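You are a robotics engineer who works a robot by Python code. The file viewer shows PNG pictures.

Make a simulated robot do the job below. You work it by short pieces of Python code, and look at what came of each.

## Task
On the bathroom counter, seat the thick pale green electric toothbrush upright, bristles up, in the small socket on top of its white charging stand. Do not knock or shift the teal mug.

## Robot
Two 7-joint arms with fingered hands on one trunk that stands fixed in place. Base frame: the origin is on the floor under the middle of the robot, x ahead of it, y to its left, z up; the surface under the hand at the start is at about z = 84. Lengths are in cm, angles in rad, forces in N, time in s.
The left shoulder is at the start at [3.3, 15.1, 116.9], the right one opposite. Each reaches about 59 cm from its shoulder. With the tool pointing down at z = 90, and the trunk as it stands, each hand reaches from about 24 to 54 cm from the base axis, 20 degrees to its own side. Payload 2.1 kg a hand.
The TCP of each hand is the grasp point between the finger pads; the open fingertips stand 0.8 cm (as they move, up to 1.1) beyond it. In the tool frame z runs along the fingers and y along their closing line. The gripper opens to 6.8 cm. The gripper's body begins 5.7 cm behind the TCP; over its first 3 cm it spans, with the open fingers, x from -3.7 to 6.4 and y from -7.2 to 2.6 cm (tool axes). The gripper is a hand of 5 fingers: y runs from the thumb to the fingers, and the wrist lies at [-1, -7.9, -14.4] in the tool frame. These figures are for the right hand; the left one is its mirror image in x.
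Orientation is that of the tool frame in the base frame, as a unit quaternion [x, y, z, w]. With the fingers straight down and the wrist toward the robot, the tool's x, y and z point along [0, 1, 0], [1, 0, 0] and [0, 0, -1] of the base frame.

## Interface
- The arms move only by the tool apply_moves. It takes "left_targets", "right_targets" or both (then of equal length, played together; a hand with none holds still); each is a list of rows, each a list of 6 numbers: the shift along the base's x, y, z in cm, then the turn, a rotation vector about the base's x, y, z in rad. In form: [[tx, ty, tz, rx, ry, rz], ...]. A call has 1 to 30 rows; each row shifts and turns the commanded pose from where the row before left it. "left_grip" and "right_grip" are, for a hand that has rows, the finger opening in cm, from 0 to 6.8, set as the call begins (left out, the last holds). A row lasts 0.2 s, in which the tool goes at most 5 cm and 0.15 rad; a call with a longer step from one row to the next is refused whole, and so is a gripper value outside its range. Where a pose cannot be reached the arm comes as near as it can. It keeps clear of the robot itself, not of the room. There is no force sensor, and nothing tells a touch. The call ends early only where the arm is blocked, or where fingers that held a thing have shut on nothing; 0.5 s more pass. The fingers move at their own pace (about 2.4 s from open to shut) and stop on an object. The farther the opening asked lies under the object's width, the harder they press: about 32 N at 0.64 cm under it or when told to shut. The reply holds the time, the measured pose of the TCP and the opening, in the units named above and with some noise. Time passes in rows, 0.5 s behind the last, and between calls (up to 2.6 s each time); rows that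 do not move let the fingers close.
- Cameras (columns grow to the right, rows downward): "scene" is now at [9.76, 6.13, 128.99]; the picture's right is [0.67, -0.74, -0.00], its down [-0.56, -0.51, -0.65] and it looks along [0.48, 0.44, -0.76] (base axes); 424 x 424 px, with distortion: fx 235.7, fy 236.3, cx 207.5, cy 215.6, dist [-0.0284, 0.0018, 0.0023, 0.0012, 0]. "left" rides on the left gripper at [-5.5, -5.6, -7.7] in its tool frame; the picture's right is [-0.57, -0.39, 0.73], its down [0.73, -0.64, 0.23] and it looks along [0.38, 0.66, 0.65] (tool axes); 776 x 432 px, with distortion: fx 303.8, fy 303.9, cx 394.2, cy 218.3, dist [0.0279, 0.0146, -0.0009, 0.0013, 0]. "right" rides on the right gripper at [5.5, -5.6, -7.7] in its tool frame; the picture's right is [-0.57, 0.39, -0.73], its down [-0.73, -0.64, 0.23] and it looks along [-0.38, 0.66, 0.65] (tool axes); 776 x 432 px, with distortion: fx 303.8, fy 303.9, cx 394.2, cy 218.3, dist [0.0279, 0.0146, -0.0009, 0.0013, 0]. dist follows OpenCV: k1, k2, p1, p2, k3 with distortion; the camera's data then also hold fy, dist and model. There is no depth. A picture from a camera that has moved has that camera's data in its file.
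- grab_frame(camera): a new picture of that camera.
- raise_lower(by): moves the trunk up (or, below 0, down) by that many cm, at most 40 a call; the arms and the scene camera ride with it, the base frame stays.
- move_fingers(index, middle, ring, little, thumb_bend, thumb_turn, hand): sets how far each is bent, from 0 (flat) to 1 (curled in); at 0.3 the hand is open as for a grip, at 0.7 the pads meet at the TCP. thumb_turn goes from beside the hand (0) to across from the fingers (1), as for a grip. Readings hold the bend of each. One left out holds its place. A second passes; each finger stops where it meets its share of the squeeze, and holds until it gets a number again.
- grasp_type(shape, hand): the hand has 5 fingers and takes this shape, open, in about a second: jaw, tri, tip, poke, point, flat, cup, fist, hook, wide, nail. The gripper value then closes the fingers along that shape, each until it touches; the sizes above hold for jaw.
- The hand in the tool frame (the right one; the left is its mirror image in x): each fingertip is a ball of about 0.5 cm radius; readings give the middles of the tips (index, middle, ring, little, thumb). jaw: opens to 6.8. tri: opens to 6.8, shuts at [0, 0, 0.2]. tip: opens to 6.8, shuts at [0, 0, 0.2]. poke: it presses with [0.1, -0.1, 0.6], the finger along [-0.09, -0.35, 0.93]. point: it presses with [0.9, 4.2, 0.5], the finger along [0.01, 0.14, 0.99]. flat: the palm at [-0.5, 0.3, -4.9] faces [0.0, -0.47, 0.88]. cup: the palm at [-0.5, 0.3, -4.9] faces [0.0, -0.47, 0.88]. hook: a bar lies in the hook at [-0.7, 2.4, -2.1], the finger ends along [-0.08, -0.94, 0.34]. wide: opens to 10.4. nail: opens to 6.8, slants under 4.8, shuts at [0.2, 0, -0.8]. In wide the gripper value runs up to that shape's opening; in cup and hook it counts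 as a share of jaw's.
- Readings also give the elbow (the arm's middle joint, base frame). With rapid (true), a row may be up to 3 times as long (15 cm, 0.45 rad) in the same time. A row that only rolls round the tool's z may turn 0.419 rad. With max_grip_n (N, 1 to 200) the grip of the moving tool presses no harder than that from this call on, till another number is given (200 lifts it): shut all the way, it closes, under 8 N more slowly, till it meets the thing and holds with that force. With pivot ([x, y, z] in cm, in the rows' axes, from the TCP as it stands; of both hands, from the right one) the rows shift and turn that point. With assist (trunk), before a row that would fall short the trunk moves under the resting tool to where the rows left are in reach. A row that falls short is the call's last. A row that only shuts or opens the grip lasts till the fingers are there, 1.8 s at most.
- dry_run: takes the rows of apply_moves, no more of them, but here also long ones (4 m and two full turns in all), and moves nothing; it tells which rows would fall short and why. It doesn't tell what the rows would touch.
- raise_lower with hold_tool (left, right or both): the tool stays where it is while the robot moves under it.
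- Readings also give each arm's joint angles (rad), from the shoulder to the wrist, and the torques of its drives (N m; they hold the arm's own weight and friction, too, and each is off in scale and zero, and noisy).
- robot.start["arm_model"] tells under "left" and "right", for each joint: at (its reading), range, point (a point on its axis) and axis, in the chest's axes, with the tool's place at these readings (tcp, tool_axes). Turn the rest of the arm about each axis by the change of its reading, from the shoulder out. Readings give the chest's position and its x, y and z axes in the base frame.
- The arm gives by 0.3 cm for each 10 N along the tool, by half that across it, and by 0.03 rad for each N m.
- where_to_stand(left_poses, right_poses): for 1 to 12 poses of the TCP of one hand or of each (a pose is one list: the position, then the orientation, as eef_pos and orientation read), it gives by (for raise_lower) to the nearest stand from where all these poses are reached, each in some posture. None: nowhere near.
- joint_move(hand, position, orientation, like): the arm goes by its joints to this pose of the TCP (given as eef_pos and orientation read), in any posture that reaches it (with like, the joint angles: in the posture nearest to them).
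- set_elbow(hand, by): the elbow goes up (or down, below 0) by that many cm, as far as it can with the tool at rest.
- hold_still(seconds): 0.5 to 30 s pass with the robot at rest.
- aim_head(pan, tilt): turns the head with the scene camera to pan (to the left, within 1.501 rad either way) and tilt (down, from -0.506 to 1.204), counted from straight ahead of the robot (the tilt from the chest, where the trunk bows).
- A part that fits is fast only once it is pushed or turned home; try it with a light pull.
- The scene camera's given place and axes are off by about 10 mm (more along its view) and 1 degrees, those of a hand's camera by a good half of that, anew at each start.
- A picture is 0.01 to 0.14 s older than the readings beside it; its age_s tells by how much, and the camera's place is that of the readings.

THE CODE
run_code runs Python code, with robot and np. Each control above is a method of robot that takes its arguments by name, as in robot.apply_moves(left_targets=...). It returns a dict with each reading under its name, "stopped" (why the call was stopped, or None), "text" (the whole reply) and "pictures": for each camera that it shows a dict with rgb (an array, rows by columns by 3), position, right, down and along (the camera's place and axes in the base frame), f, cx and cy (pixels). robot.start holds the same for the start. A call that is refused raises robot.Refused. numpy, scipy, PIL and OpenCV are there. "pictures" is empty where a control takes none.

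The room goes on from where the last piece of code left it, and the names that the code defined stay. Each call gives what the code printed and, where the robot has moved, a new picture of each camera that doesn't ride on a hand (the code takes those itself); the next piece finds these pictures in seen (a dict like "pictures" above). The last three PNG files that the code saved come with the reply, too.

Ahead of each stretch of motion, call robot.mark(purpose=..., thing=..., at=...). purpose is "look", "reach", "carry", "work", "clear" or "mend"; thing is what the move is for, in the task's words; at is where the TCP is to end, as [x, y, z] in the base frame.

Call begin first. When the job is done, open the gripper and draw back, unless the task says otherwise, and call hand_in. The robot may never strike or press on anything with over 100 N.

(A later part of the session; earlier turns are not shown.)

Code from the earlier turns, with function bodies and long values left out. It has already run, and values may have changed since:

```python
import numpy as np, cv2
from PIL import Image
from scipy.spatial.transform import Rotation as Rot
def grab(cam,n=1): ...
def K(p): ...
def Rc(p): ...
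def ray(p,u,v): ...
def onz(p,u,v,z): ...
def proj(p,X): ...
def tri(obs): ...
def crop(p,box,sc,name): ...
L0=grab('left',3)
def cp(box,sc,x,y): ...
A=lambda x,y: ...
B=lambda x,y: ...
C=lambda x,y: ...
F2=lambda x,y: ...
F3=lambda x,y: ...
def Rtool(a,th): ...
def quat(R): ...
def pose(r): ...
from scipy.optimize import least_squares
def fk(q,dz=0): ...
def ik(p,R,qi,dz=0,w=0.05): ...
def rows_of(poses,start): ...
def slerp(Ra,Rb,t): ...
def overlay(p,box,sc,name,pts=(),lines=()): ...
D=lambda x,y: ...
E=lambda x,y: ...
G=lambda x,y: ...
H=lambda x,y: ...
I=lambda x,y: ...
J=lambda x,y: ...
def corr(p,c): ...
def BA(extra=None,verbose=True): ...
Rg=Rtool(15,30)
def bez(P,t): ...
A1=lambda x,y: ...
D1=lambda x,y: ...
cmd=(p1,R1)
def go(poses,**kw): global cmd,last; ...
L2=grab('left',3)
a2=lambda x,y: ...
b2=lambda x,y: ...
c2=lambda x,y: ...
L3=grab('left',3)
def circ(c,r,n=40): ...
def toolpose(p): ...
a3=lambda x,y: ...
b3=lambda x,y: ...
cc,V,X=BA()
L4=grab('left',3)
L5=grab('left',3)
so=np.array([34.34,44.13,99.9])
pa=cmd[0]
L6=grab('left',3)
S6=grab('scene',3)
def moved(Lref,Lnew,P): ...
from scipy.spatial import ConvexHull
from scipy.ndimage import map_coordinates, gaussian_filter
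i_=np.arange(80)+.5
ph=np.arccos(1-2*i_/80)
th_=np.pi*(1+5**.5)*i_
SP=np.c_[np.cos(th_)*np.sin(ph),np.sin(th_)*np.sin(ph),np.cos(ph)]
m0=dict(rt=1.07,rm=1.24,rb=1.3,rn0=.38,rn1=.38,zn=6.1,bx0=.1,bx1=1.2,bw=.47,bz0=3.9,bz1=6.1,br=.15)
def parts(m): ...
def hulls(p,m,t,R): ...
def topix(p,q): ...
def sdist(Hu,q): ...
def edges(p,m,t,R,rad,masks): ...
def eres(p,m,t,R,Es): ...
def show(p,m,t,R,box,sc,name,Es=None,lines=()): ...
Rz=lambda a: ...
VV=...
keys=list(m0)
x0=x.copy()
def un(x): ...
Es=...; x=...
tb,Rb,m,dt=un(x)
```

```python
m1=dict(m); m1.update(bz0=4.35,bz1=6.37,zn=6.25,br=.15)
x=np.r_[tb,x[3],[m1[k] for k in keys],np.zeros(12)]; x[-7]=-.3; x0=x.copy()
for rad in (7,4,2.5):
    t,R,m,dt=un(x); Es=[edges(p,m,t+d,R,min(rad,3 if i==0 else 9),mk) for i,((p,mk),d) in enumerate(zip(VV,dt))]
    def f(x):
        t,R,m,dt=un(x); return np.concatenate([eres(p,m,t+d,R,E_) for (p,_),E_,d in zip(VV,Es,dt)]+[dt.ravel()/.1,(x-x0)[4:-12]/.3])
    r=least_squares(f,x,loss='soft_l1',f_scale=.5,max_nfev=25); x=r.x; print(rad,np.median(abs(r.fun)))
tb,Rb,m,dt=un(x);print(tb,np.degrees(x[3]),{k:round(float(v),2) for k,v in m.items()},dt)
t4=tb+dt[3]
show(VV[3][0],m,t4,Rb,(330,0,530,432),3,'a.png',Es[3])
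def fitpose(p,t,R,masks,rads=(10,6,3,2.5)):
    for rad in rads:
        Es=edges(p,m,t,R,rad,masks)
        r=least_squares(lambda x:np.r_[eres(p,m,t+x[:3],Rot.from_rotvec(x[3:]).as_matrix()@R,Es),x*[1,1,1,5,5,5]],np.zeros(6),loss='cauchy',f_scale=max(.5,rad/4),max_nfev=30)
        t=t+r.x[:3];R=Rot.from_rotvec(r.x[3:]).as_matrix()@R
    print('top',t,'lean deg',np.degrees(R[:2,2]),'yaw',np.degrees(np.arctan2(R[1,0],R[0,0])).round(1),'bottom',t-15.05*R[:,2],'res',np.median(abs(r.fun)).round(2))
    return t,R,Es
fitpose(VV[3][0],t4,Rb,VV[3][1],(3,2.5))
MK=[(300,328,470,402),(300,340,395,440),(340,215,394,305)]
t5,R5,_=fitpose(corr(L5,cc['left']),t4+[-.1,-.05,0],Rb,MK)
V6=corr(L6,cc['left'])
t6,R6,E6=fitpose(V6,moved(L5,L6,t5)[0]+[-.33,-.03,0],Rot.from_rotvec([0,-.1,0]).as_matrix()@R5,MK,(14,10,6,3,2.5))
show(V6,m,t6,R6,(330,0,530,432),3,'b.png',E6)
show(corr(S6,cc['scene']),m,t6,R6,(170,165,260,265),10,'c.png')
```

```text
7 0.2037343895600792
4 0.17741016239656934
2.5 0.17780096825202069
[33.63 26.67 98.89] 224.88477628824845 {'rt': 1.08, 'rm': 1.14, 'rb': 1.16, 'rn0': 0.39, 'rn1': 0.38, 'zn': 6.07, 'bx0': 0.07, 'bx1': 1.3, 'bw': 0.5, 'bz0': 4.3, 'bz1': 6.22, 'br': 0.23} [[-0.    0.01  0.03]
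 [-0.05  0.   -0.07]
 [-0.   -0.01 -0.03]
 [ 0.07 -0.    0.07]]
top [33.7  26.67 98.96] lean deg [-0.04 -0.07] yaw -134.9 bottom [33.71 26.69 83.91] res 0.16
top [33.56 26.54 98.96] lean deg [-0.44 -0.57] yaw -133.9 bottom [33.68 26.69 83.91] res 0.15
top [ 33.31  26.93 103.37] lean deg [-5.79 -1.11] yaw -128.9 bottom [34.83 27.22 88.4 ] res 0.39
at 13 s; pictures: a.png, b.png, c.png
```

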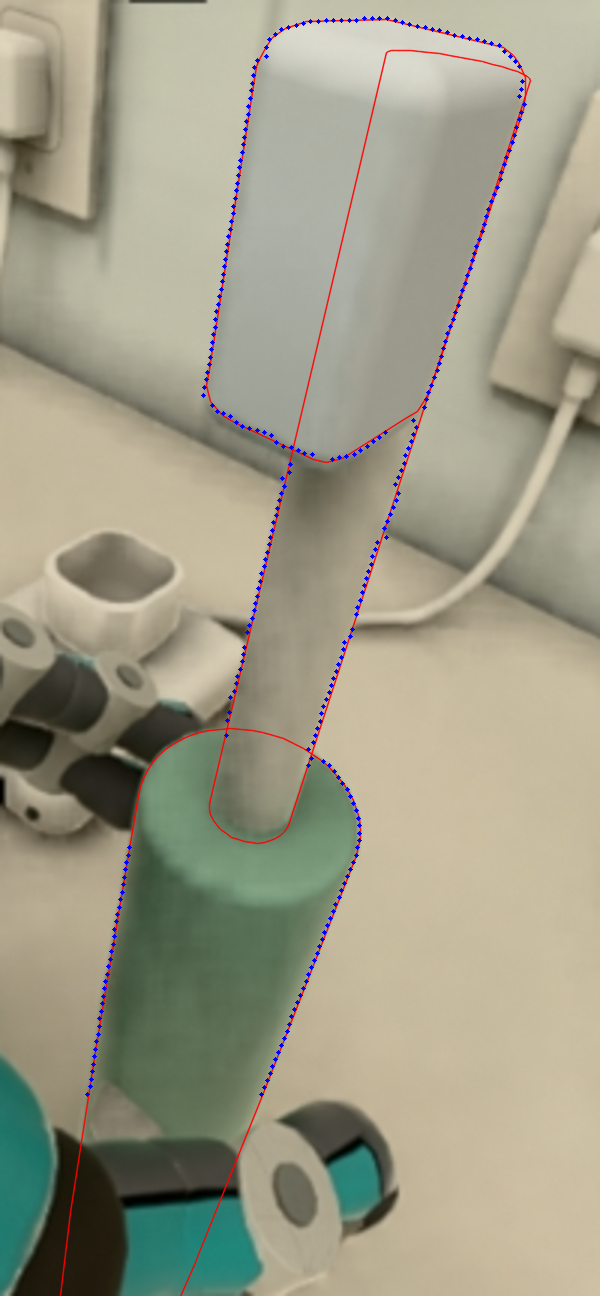

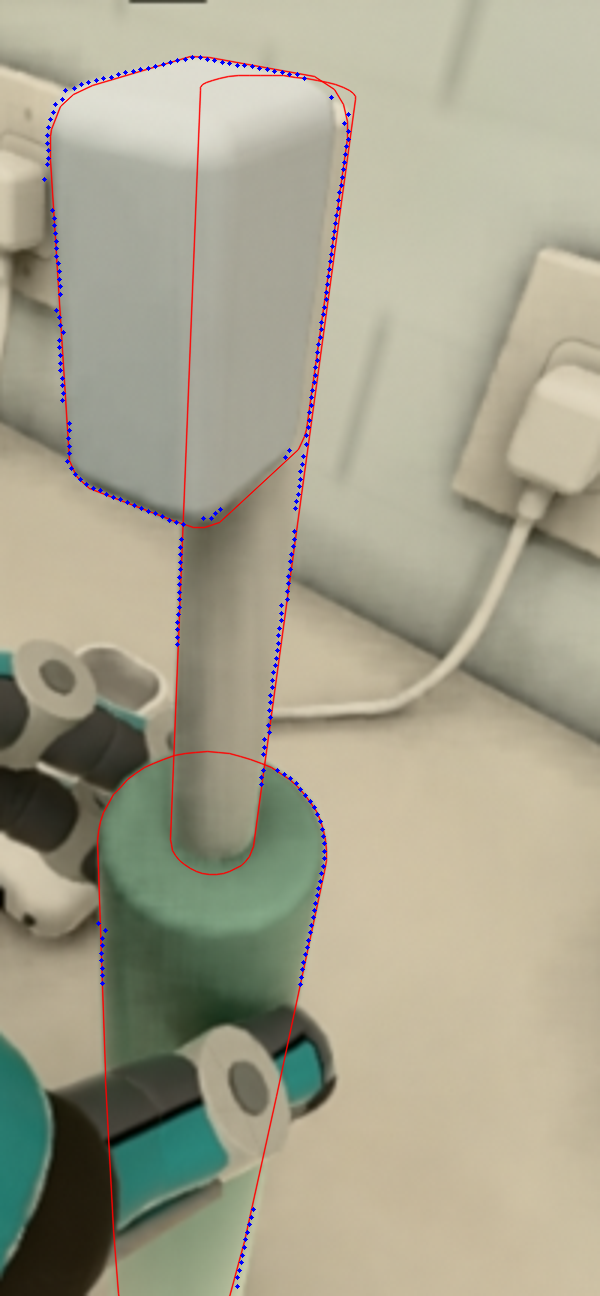

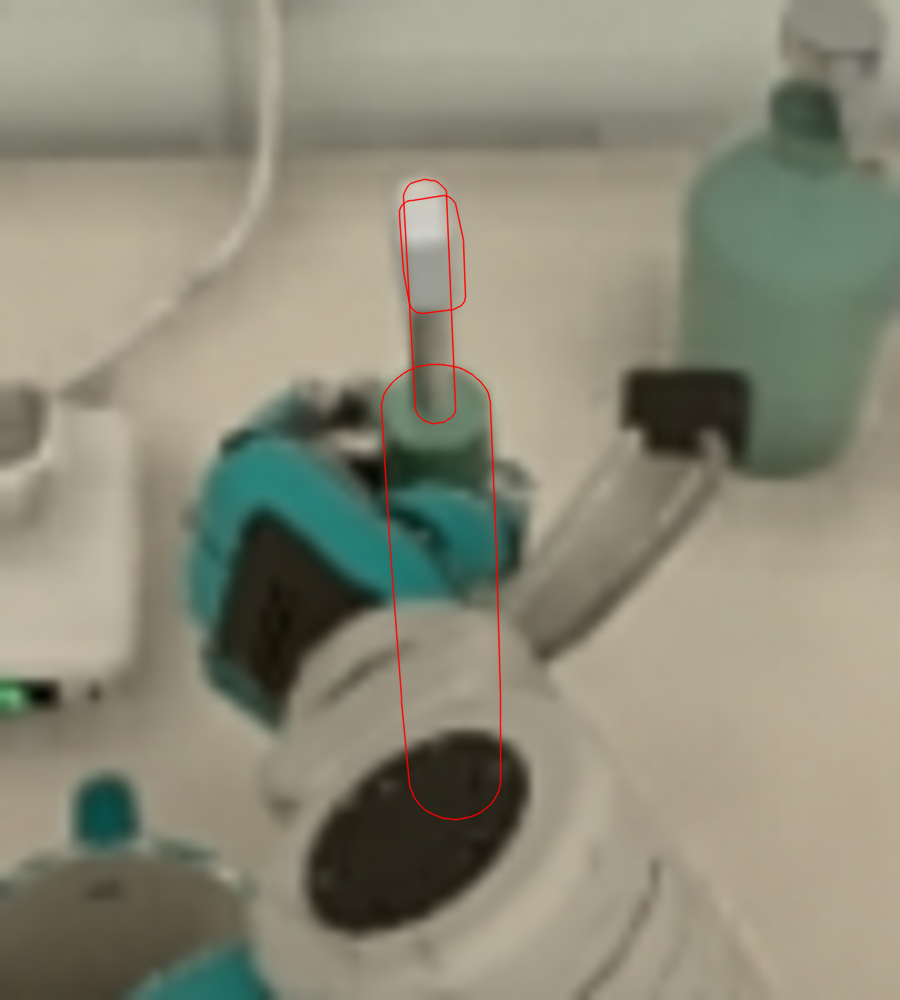

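```python
_edges=edges
def edges(p,m,t,R,rad,masks):
    Es=_edges(p,m,t,R,rad,masks); Hs=hulls(p,m,t,R)
    if len(Es[2]):
        e=Hs[2].equations; n=e[(Es[2]@e[:,:2].T+e[:,2]).argmax(1),:2]; Es[2]=Es[2][n[:,0]<.7]
    return Es
fitpose(VV[3][0],t4,Rb,VV[3][1],(3,2.5))
t6,R6,E6=fitpose(V6,t6,R6@Rz(-.12),MK,(6,3,2.5))
L6b=grab('left',1);V6b=corr(L6b,cc['left']);print(toolpose(L6b)[0],L6b['r'])
t6b,R6b,E6b=fitpose(V6b,t6,R6,MK,(10,6,3,2.5))
show(V6b,m,t6b,R6b,(330,0,530,432),3,'b.png',E6b)
```

```text
top [33.7  26.67 98.96] lean deg [-0.04 -0.04] yaw -134.9 bottom [33.71 26.69 83.91] res 0.13
top [ 33.32  26.95 103.35] lean deg [-5.82 -0.67] yaw -130.3 bottom [34.85 27.13 88.38] res 0.3
[ 33.56  27.03 101.48] {'stopped': None, 'text': 'taken', 'taken': ''}
top [ 33.32  26.96 103.35] lean deg [-5.82 -0.69] yaw -130.2 bottom [34.85 27.14 88.38] res 0.27
at 13 s; pictures: b.png
```

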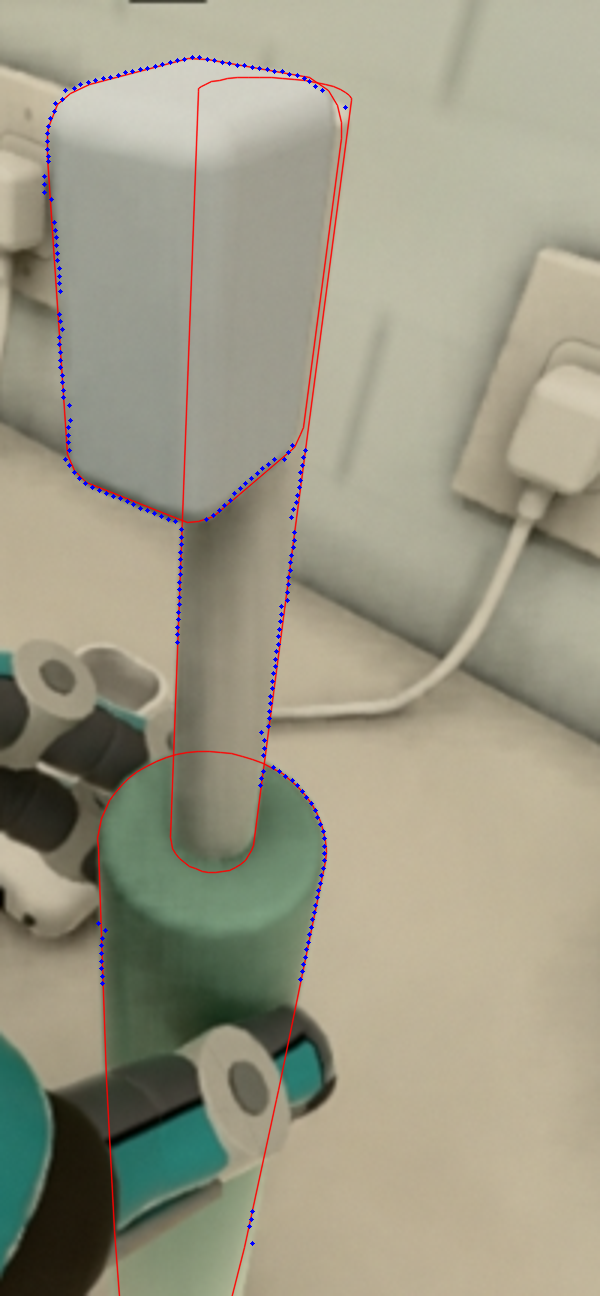

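```python
def upright(R):
    ax=np.cross(R[:,2],[0,0,1]); return ax/np.linalg.norm(ax)*np.arcsin(np.linalg.norm(ax))
b6=t6-15.05*R6[:,2]
dR=Rz(np.radians(-15))@Rot.from_rotvec(upright(R6)).as_matrix()
sock=X['sock'].copy(); tgt=np.array([sock[0],sock[1],91.2])
off=cmd[0]-b6; Ra=cmd[1]
u=np.linspace(0,1,12)[1:]; u=.5*(u+u*u*(3-2*u))
ps=[]
for t in u:
    d=slerp(np.eye(3),dR,t); b=bez([b6,b6+[0,3,3.5],tgt+[0,-6,1.2],tgt],t); ps.append((b+d@off,d@Ra))
dr=robot.dry_run(left_targets=rows_of(ps,cmd));print(dr['text'][:60])
if 'every row' in dr['text']:
    r7=go(ps)
    L7=grab('left',3);S7=grab('scene',4);V7=corr(L7,cc['left']);print(toolpose(L7)[0])
    t7,R7,E7=fitpose(V7,moved(L6,L7,t6)[0],toolpose(L7)[1]@toolpose(L6)[1].T@R6,MK,(14,10,6,3,2.5))
    show(V7,m,t7,R7,(0,0,776,432),2,'a.png',E7,[circ(sock,1.64)])
    show(corr(S7,cc['scene']),m,t7,R7,(110,130,220,250),10,'b.png',None,[circ(sock,1.64)])
```

```text
every row is in reach
left fingertips at the last pose, as n
stopped None t 15.8 pos [ 34.4   44.34 104.33] err [-0.18  0.03 -0.04] [0.21 0.2  0.21]
left_gripper_width 1.3
left_bend [0.64, 0.62, 1.0, 1.0, 0.6, 1.0]
left_fingertips [[-0.34, 0.99, 0.15], [0.64, 1.09, 0.28], [1.63, -0.36, -4.26], [2.41, -0.37, -4.6], [-0.08, -1.57, 0.28]]
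left_joint angles [-0.155, 0.768, 0.387, 1.733, 0.094, -0.887, 1.937]
left_joint torques [2.26, 5.46, 2.3, 1.38, -0.18, 0.19, 0.12]
left_elbow [2.11, 31.14, 109.85]
chest position [1.1, 0.25, 125.07]
[ 34.33  44.13 104.35]
top [ 34.21  44.17 106.24] lean deg [-0.57  2.68] yaw -140.5 bottom [34.36 43.47 91.21] res 0.2
at 16 s; pictures: scene, a.png, b.png
```

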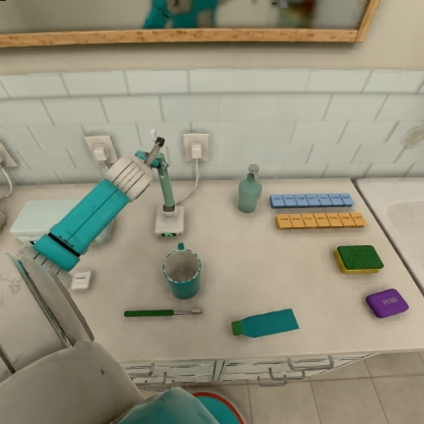

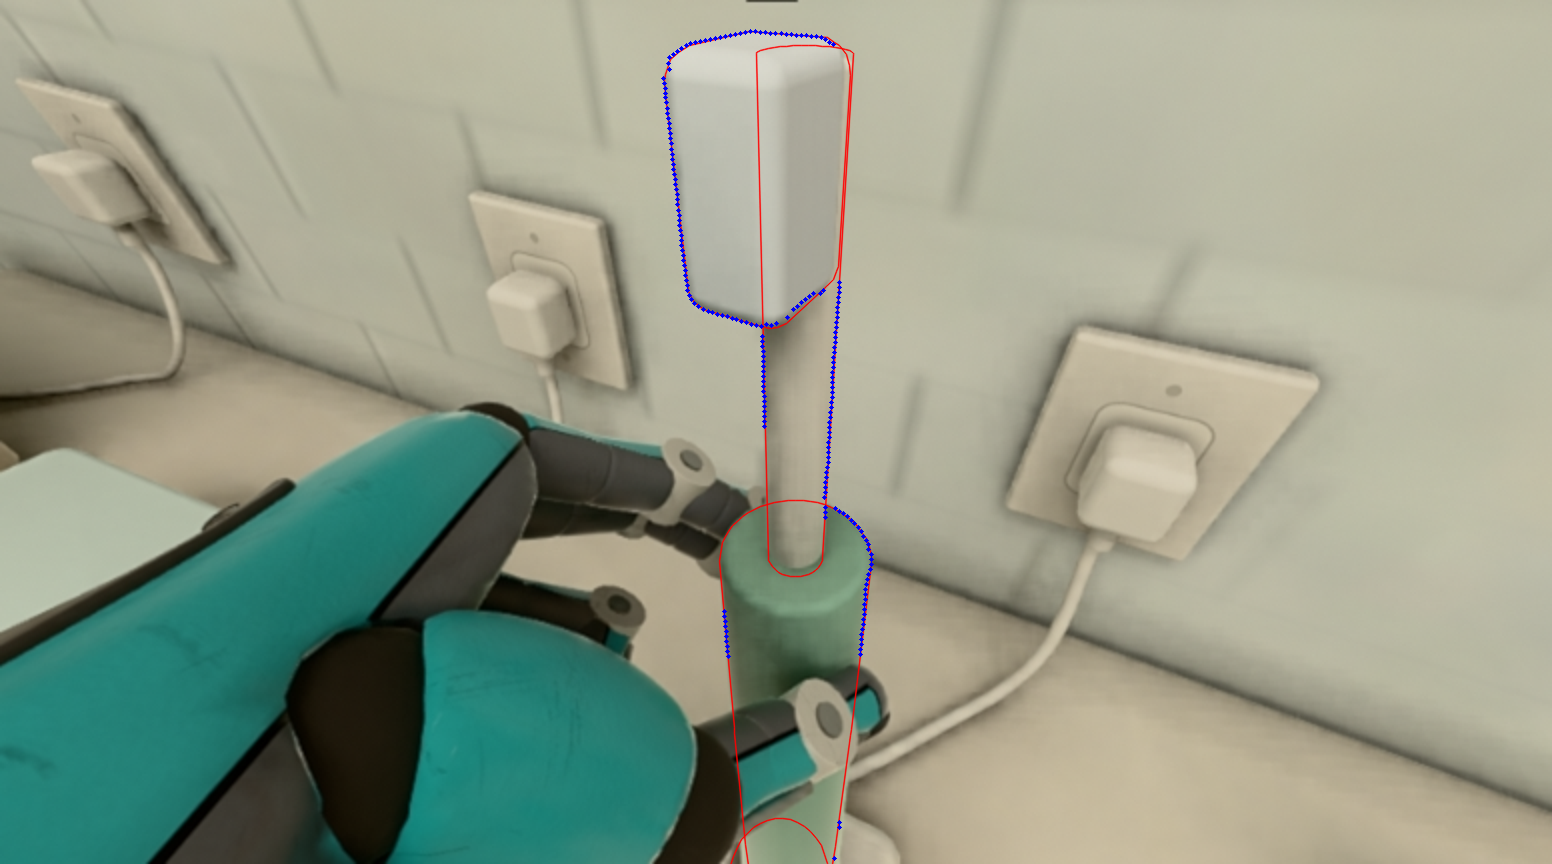

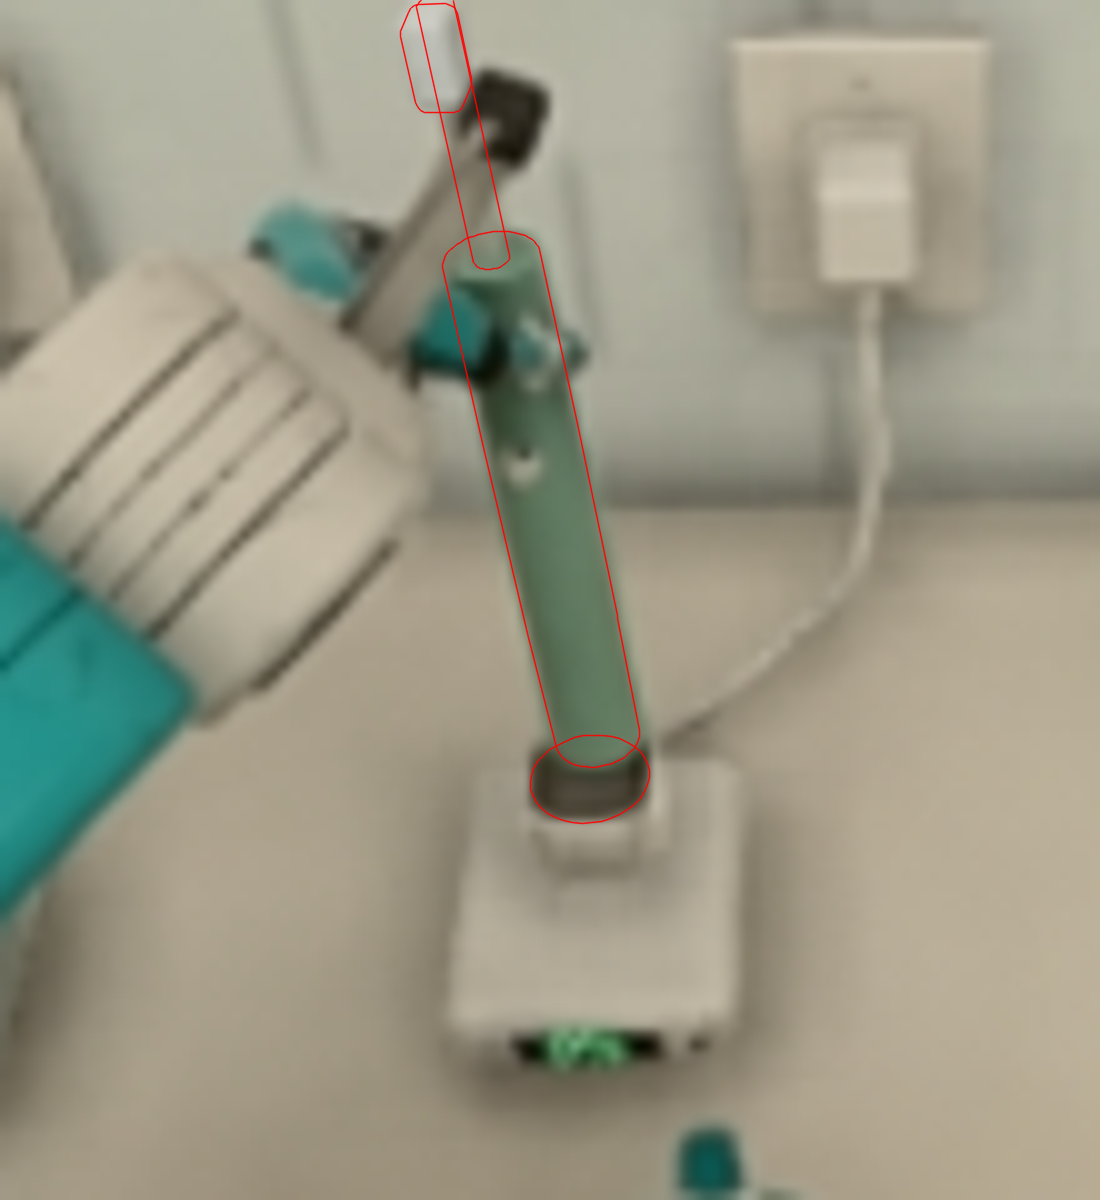

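```python
def place(t,R,tgt,us,gain=1):
    b=t-15.05*R[:,2]; rv=gain*upright(R); off=cmd[0]-b; Ra=cmd[1]; ps=[]
    for uxy,uz in us:
        d=Rot.from_rotvec(rv*uxy).as_matrix(); ps.append((b+(tgt-b)*[uxy,uxy,uz]+d@off,d@Ra))
    return go(ps)
def look(Lp,t,R):
    L=grab('left',3);S=grab('scene',4);Vl=corr(L,cc['left']);print(toolpose(L)[0])
    t,R,E_=fitpose(Vl,moved(Lp,L,t)[0],toolpose(L)[1]@toolpose(Lp)[1].T@R,MK,(14,10,6,3,2.5))
    show(Vl,m,t,R,(0,0,776,432),2,'a.png',E_,[circ(sock,1.64)])
    show(corr(S,cc['scene']),m,t,R,(130,130,210,250),10,'b.png',None,[circ(sock,1.64)])
    crop(S,(145,185,195,242),18,'c.png')
    return L,S,t,R
r8=place(t7,R7,np.array([sock[0],sock[1],89.6]),[(.4,.25),(.8,.65),(1,1)])
L8,S8,t8,R8=look(L7,t7,R7)
```

```text
stopped None t 17.1 pos [ 34.57  44.2  102.85] err [-0.12 -0.16  0.07] [-0.16 -0.02  0.23]
left_gripper_width 1.25
left_bend [0.63, 0.61, 1.0, 1.0, 0.6, 1.0]
left_fingertips [[-0.54, 0.99, 0.33], [0.63, 1.21, 0.31], [1.63, -0.36, -4.26], [2.41, -0.37, -4.6], [0.09, -1.45, 0.2]]
left_joint angles [-0.147, 0.749, 0.34, 1.686, 0.003, -0.831, 1.977]
left_joint torques [2.66, 5.84, 2.06, 1.08, -0.14, 0.24, 0.07]
left_elbow [2.38, 30.77, 109.41]
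chest position [1.22, 0.26, 124.82]
[ 34.58  44.18 102.93]
top [ 34.5   44.11 104.77] lean deg [ 1.1  -1.84] yaw -143.9 bottom [34.21 44.59 89.74] res 0.18
at 17 s; pictures: scene, a.png, b.png, c.png
```

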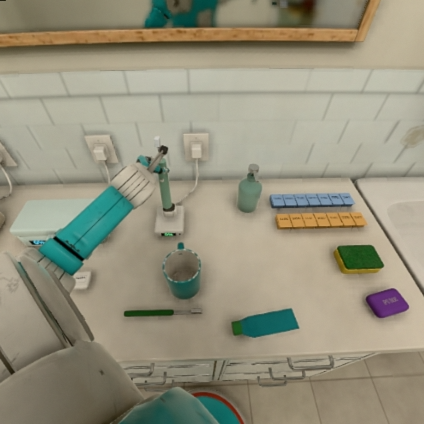

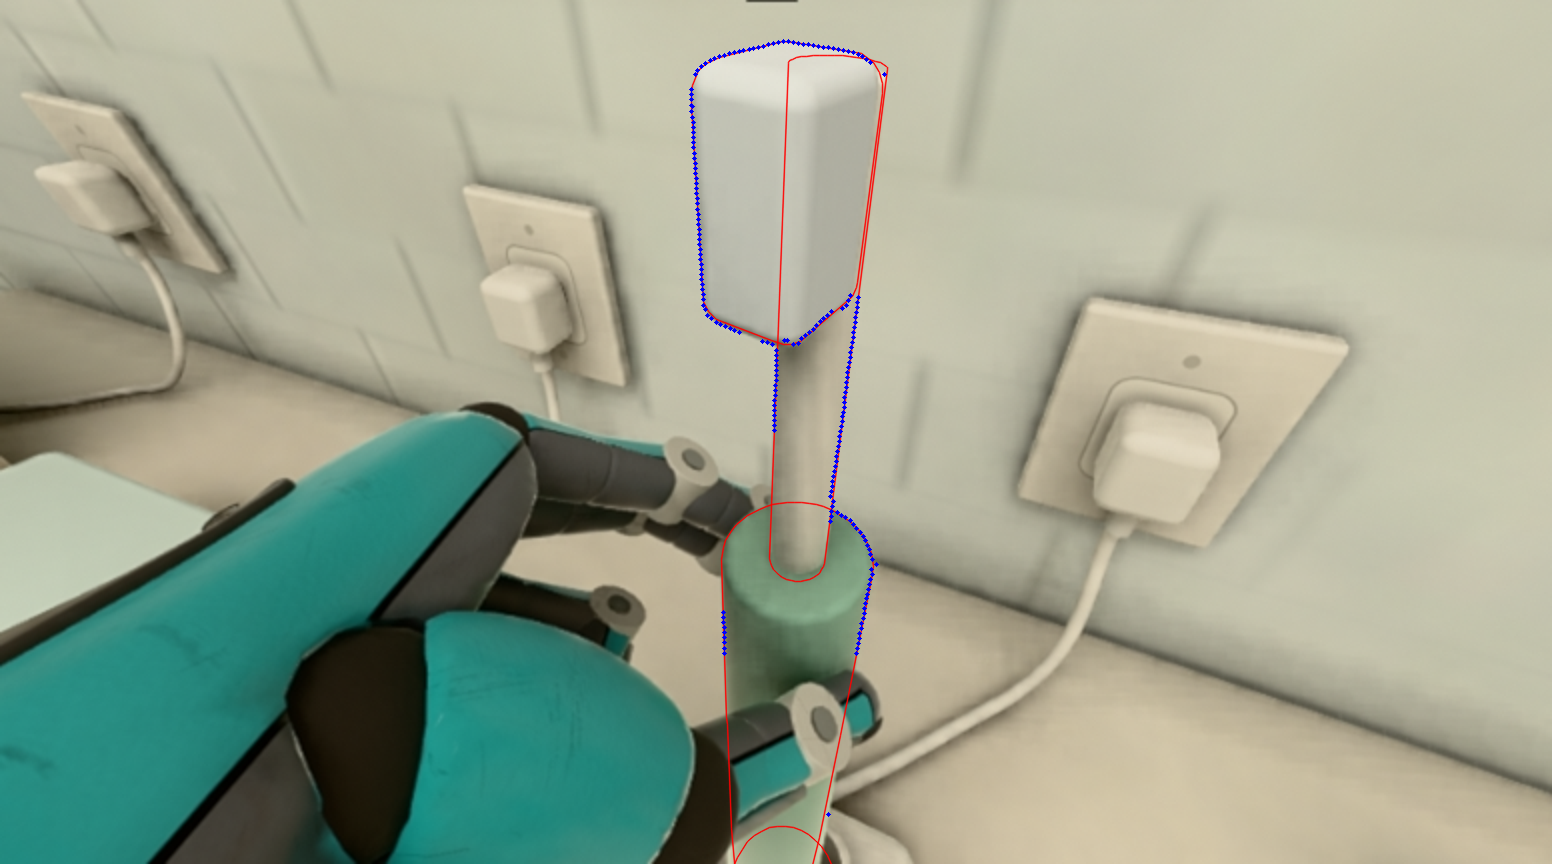

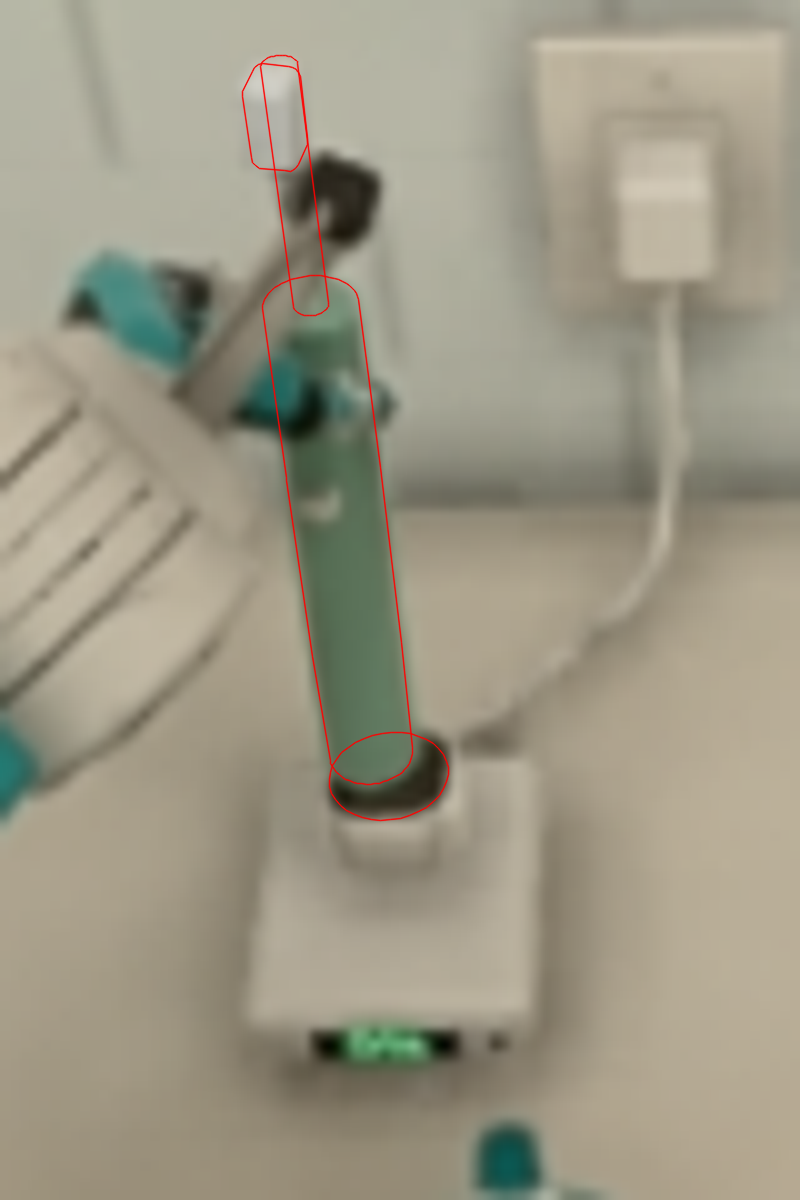

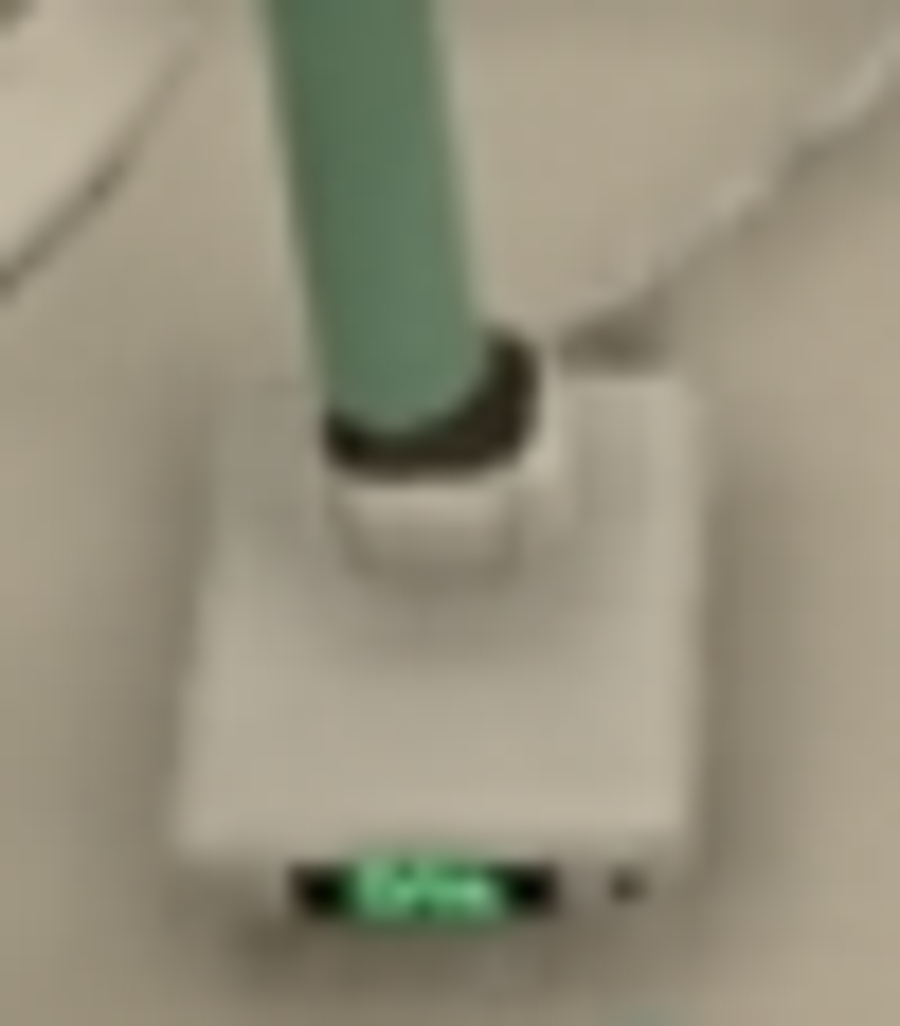

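```python
r9=place(t8,R8,np.array([sock[0],sock[1]+.03,88.2]),[(.7,.05),(1,.2),(1,.45),(1,.72),(1,1)],gain=.7)
L9,S9,t9,R9=look(L8,t8,R8)
```

```text
stopped None t 18.4 pos [ 34.49  44.06 101.32] err [-0.15 -0.16  0.06] [0.26 0.14 0.16]
left_gripper_width 1.24
left_bend [0.63, 0.61, 1.0, 1.0, 0.6, 1.0]
left_fingertips [[-0.54, 0.99, 0.33], [0.63, 1.21, 0.31], [1.63, -0.36, -4.26], [2.41, -0.37, -4.6], [0.09, -1.45, 0.2]]
left_joint angles [-0.138, 0.703, 0.33, 1.642, -0.033, -0.775, 1.99]
left_joint torques [2.93, 5.6, 2.1, 1.34, -0.15, 0.26, 0.06]
left_elbow [2.22, 29.97, 108.96]
chest position [1.23, 0.26, 124.81]
[ 34.45  44.   101.4 ]
top [ 34.34  43.94 103.24] lean deg [ 0.36 -1.29] yaw -144.1 bottom [34.25 44.28 88.19] res 0.19
at 18 s; pictures: scene, a.png, b.png, c.png
```

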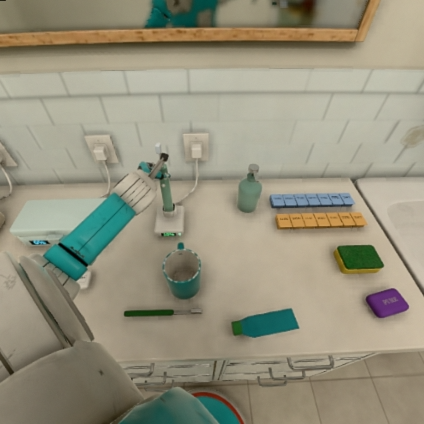

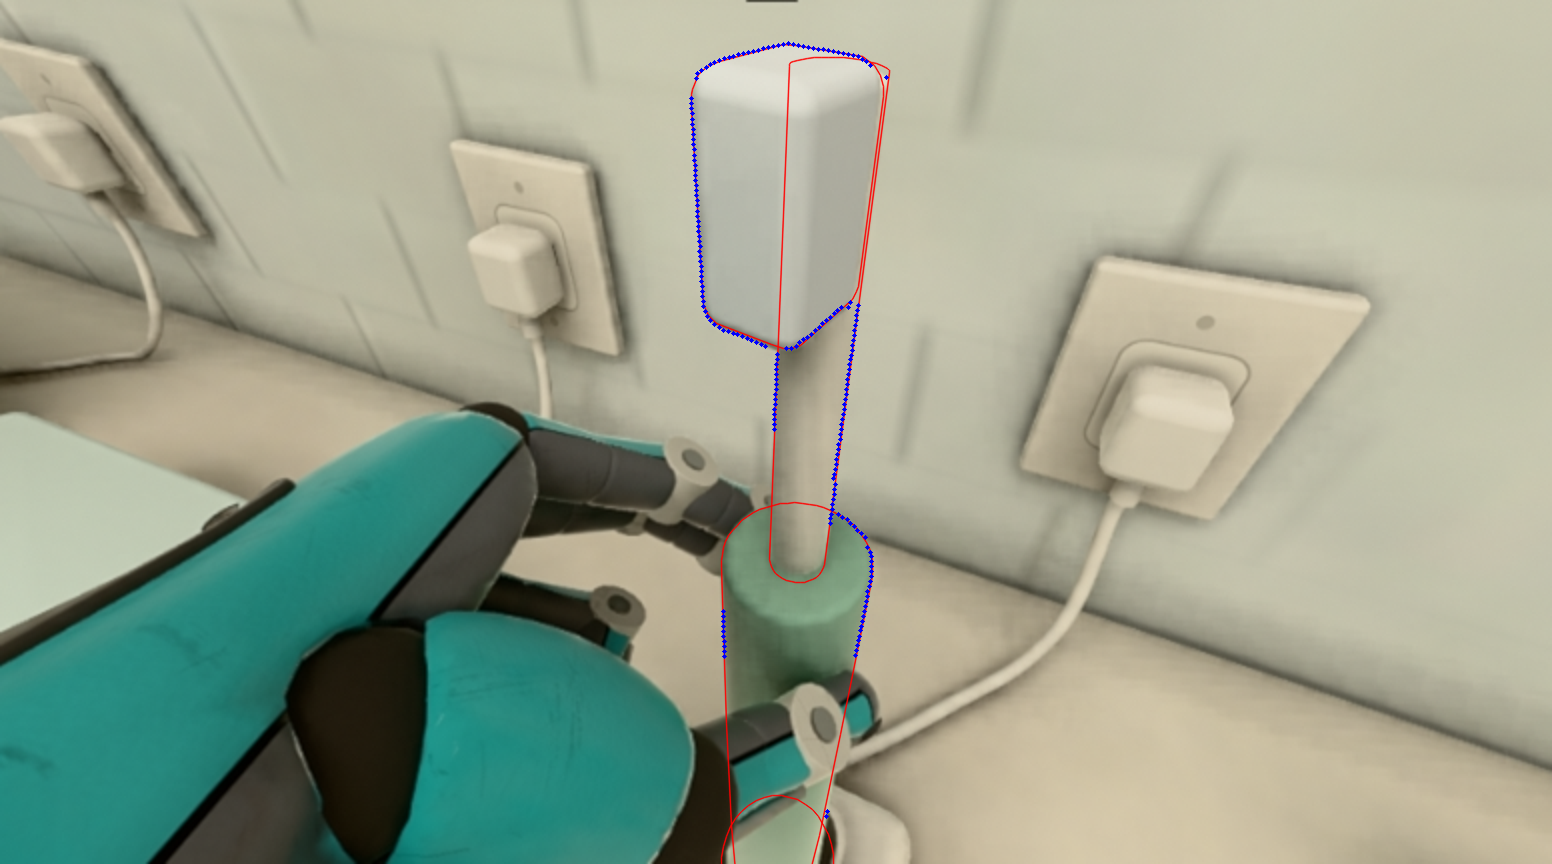

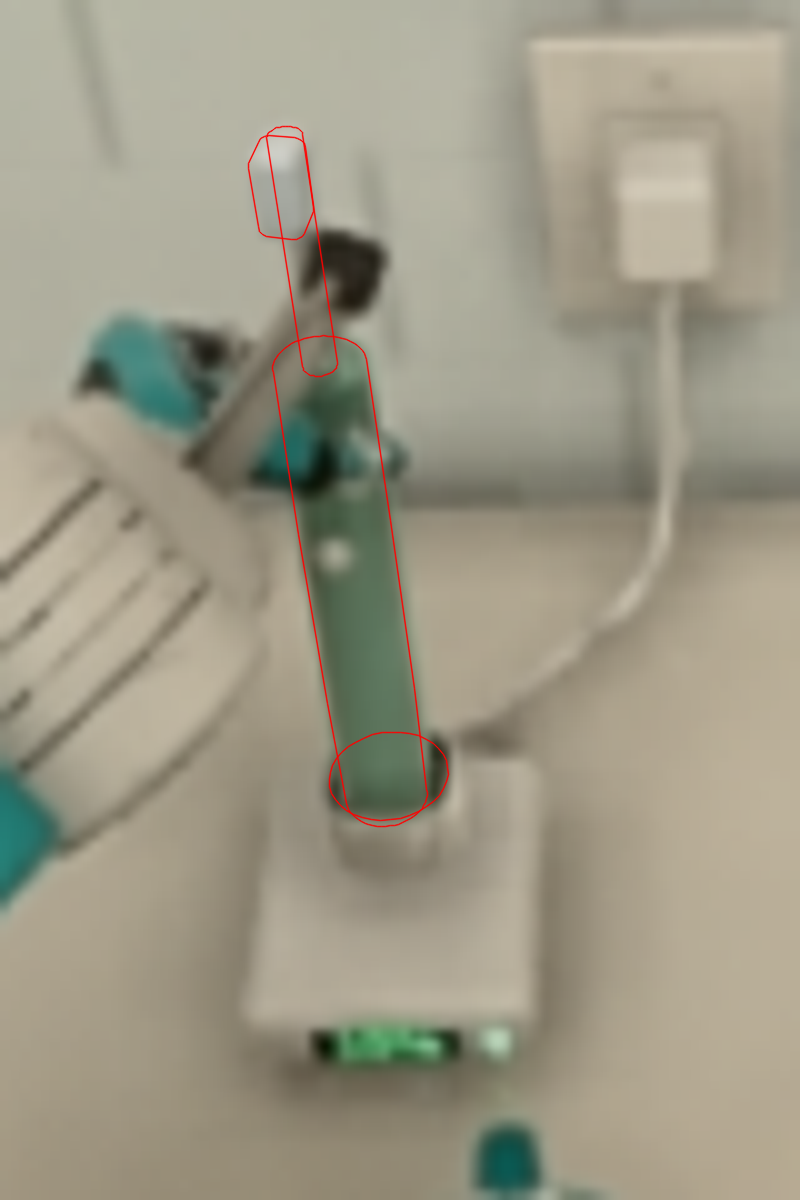

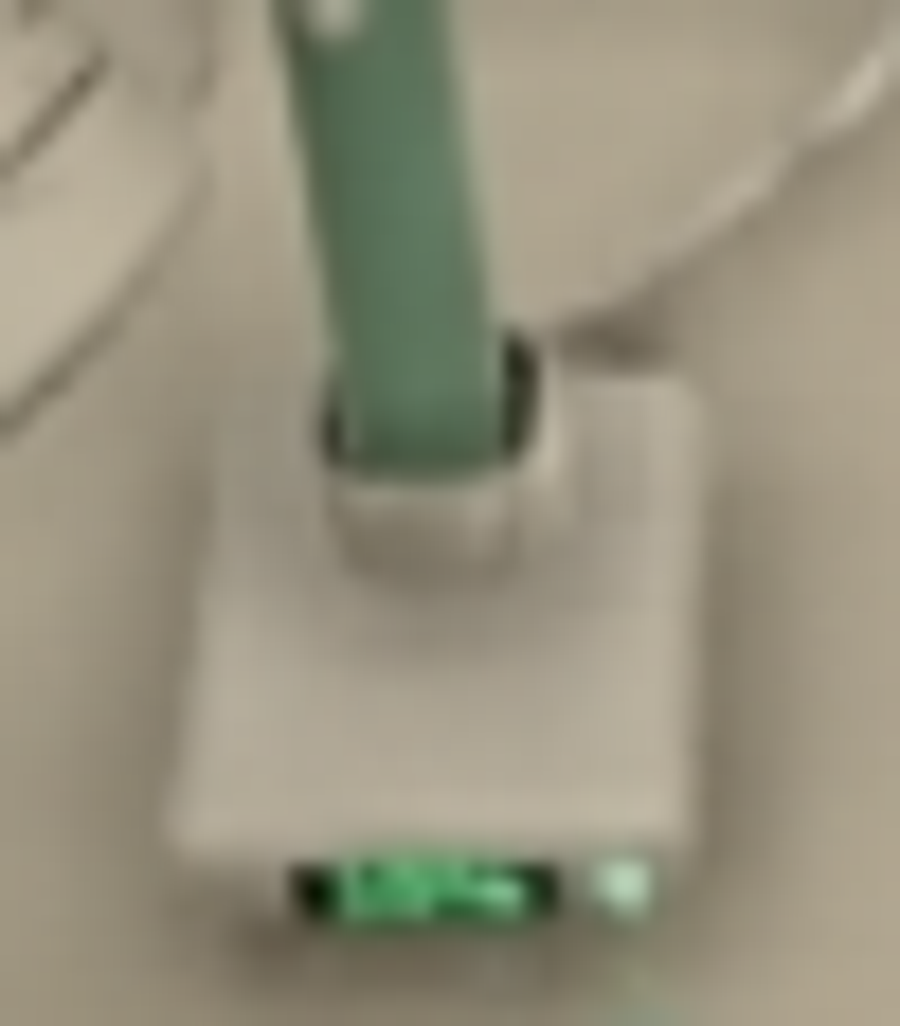

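```python
r10=place(t9,R9,np.array([sock[0],sock[1]+.03,86.85]),[(.4,.35),(.8,.65),(1,.87),(1,1)],gain=.9)
L10,S10,t10,R10=look(L9,t9,R9)
for L,t in((L8,t8),(L9,t9),(L10,t10)):
    a,Ra=toolpose(L);print((t-a)@Ra,t-a)
```

```text
stopped None t 19.6 pos [34.59 44.21 99.9 ] err [-0.06 -0.15 -0.01] [ 0.14 -0.05  0.14]
left_gripper_width 1.25
left_bend [0.63, 0.61, 1.0, 1.0, 0.6, 1.0]
left_fingertips [[-0.54, 0.99, 0.33], [0.63, 1.21, 0.31], [1.63, -0.36, -4.26], [2.41, -0.37, -4.6], [0.09, -1.45, 0.2]]
left_joint angles [-0.124, 0.681, 0.323, 1.581, -0.04, -0.714, 1.993]
left_joint torques [2.18, 6.44, 2.26, 1.39, -0.1, 0.24, 0.03]
left_elbow [2.67, 29.61, 108.32]
chest position [1.23, 0.25, 124.81]
[ 34.39  44.19 100.  ]
top [ 34.26  44.17 101.83] lean deg [ 0.18 -0.45] yaw -144.7 bottom [34.22 44.28 86.78] res 0.18
[-1.43  0.03 -1.17] [-0.09 -0.07  1.85]
[-1.42  0.02 -1.17] [-0.11 -0.06  1.84]
[-1.42  0.01 -1.16] [-0.12 -0.02  1.83]
at 20 s; pictures: scene, a.png, b.png, c.png
```

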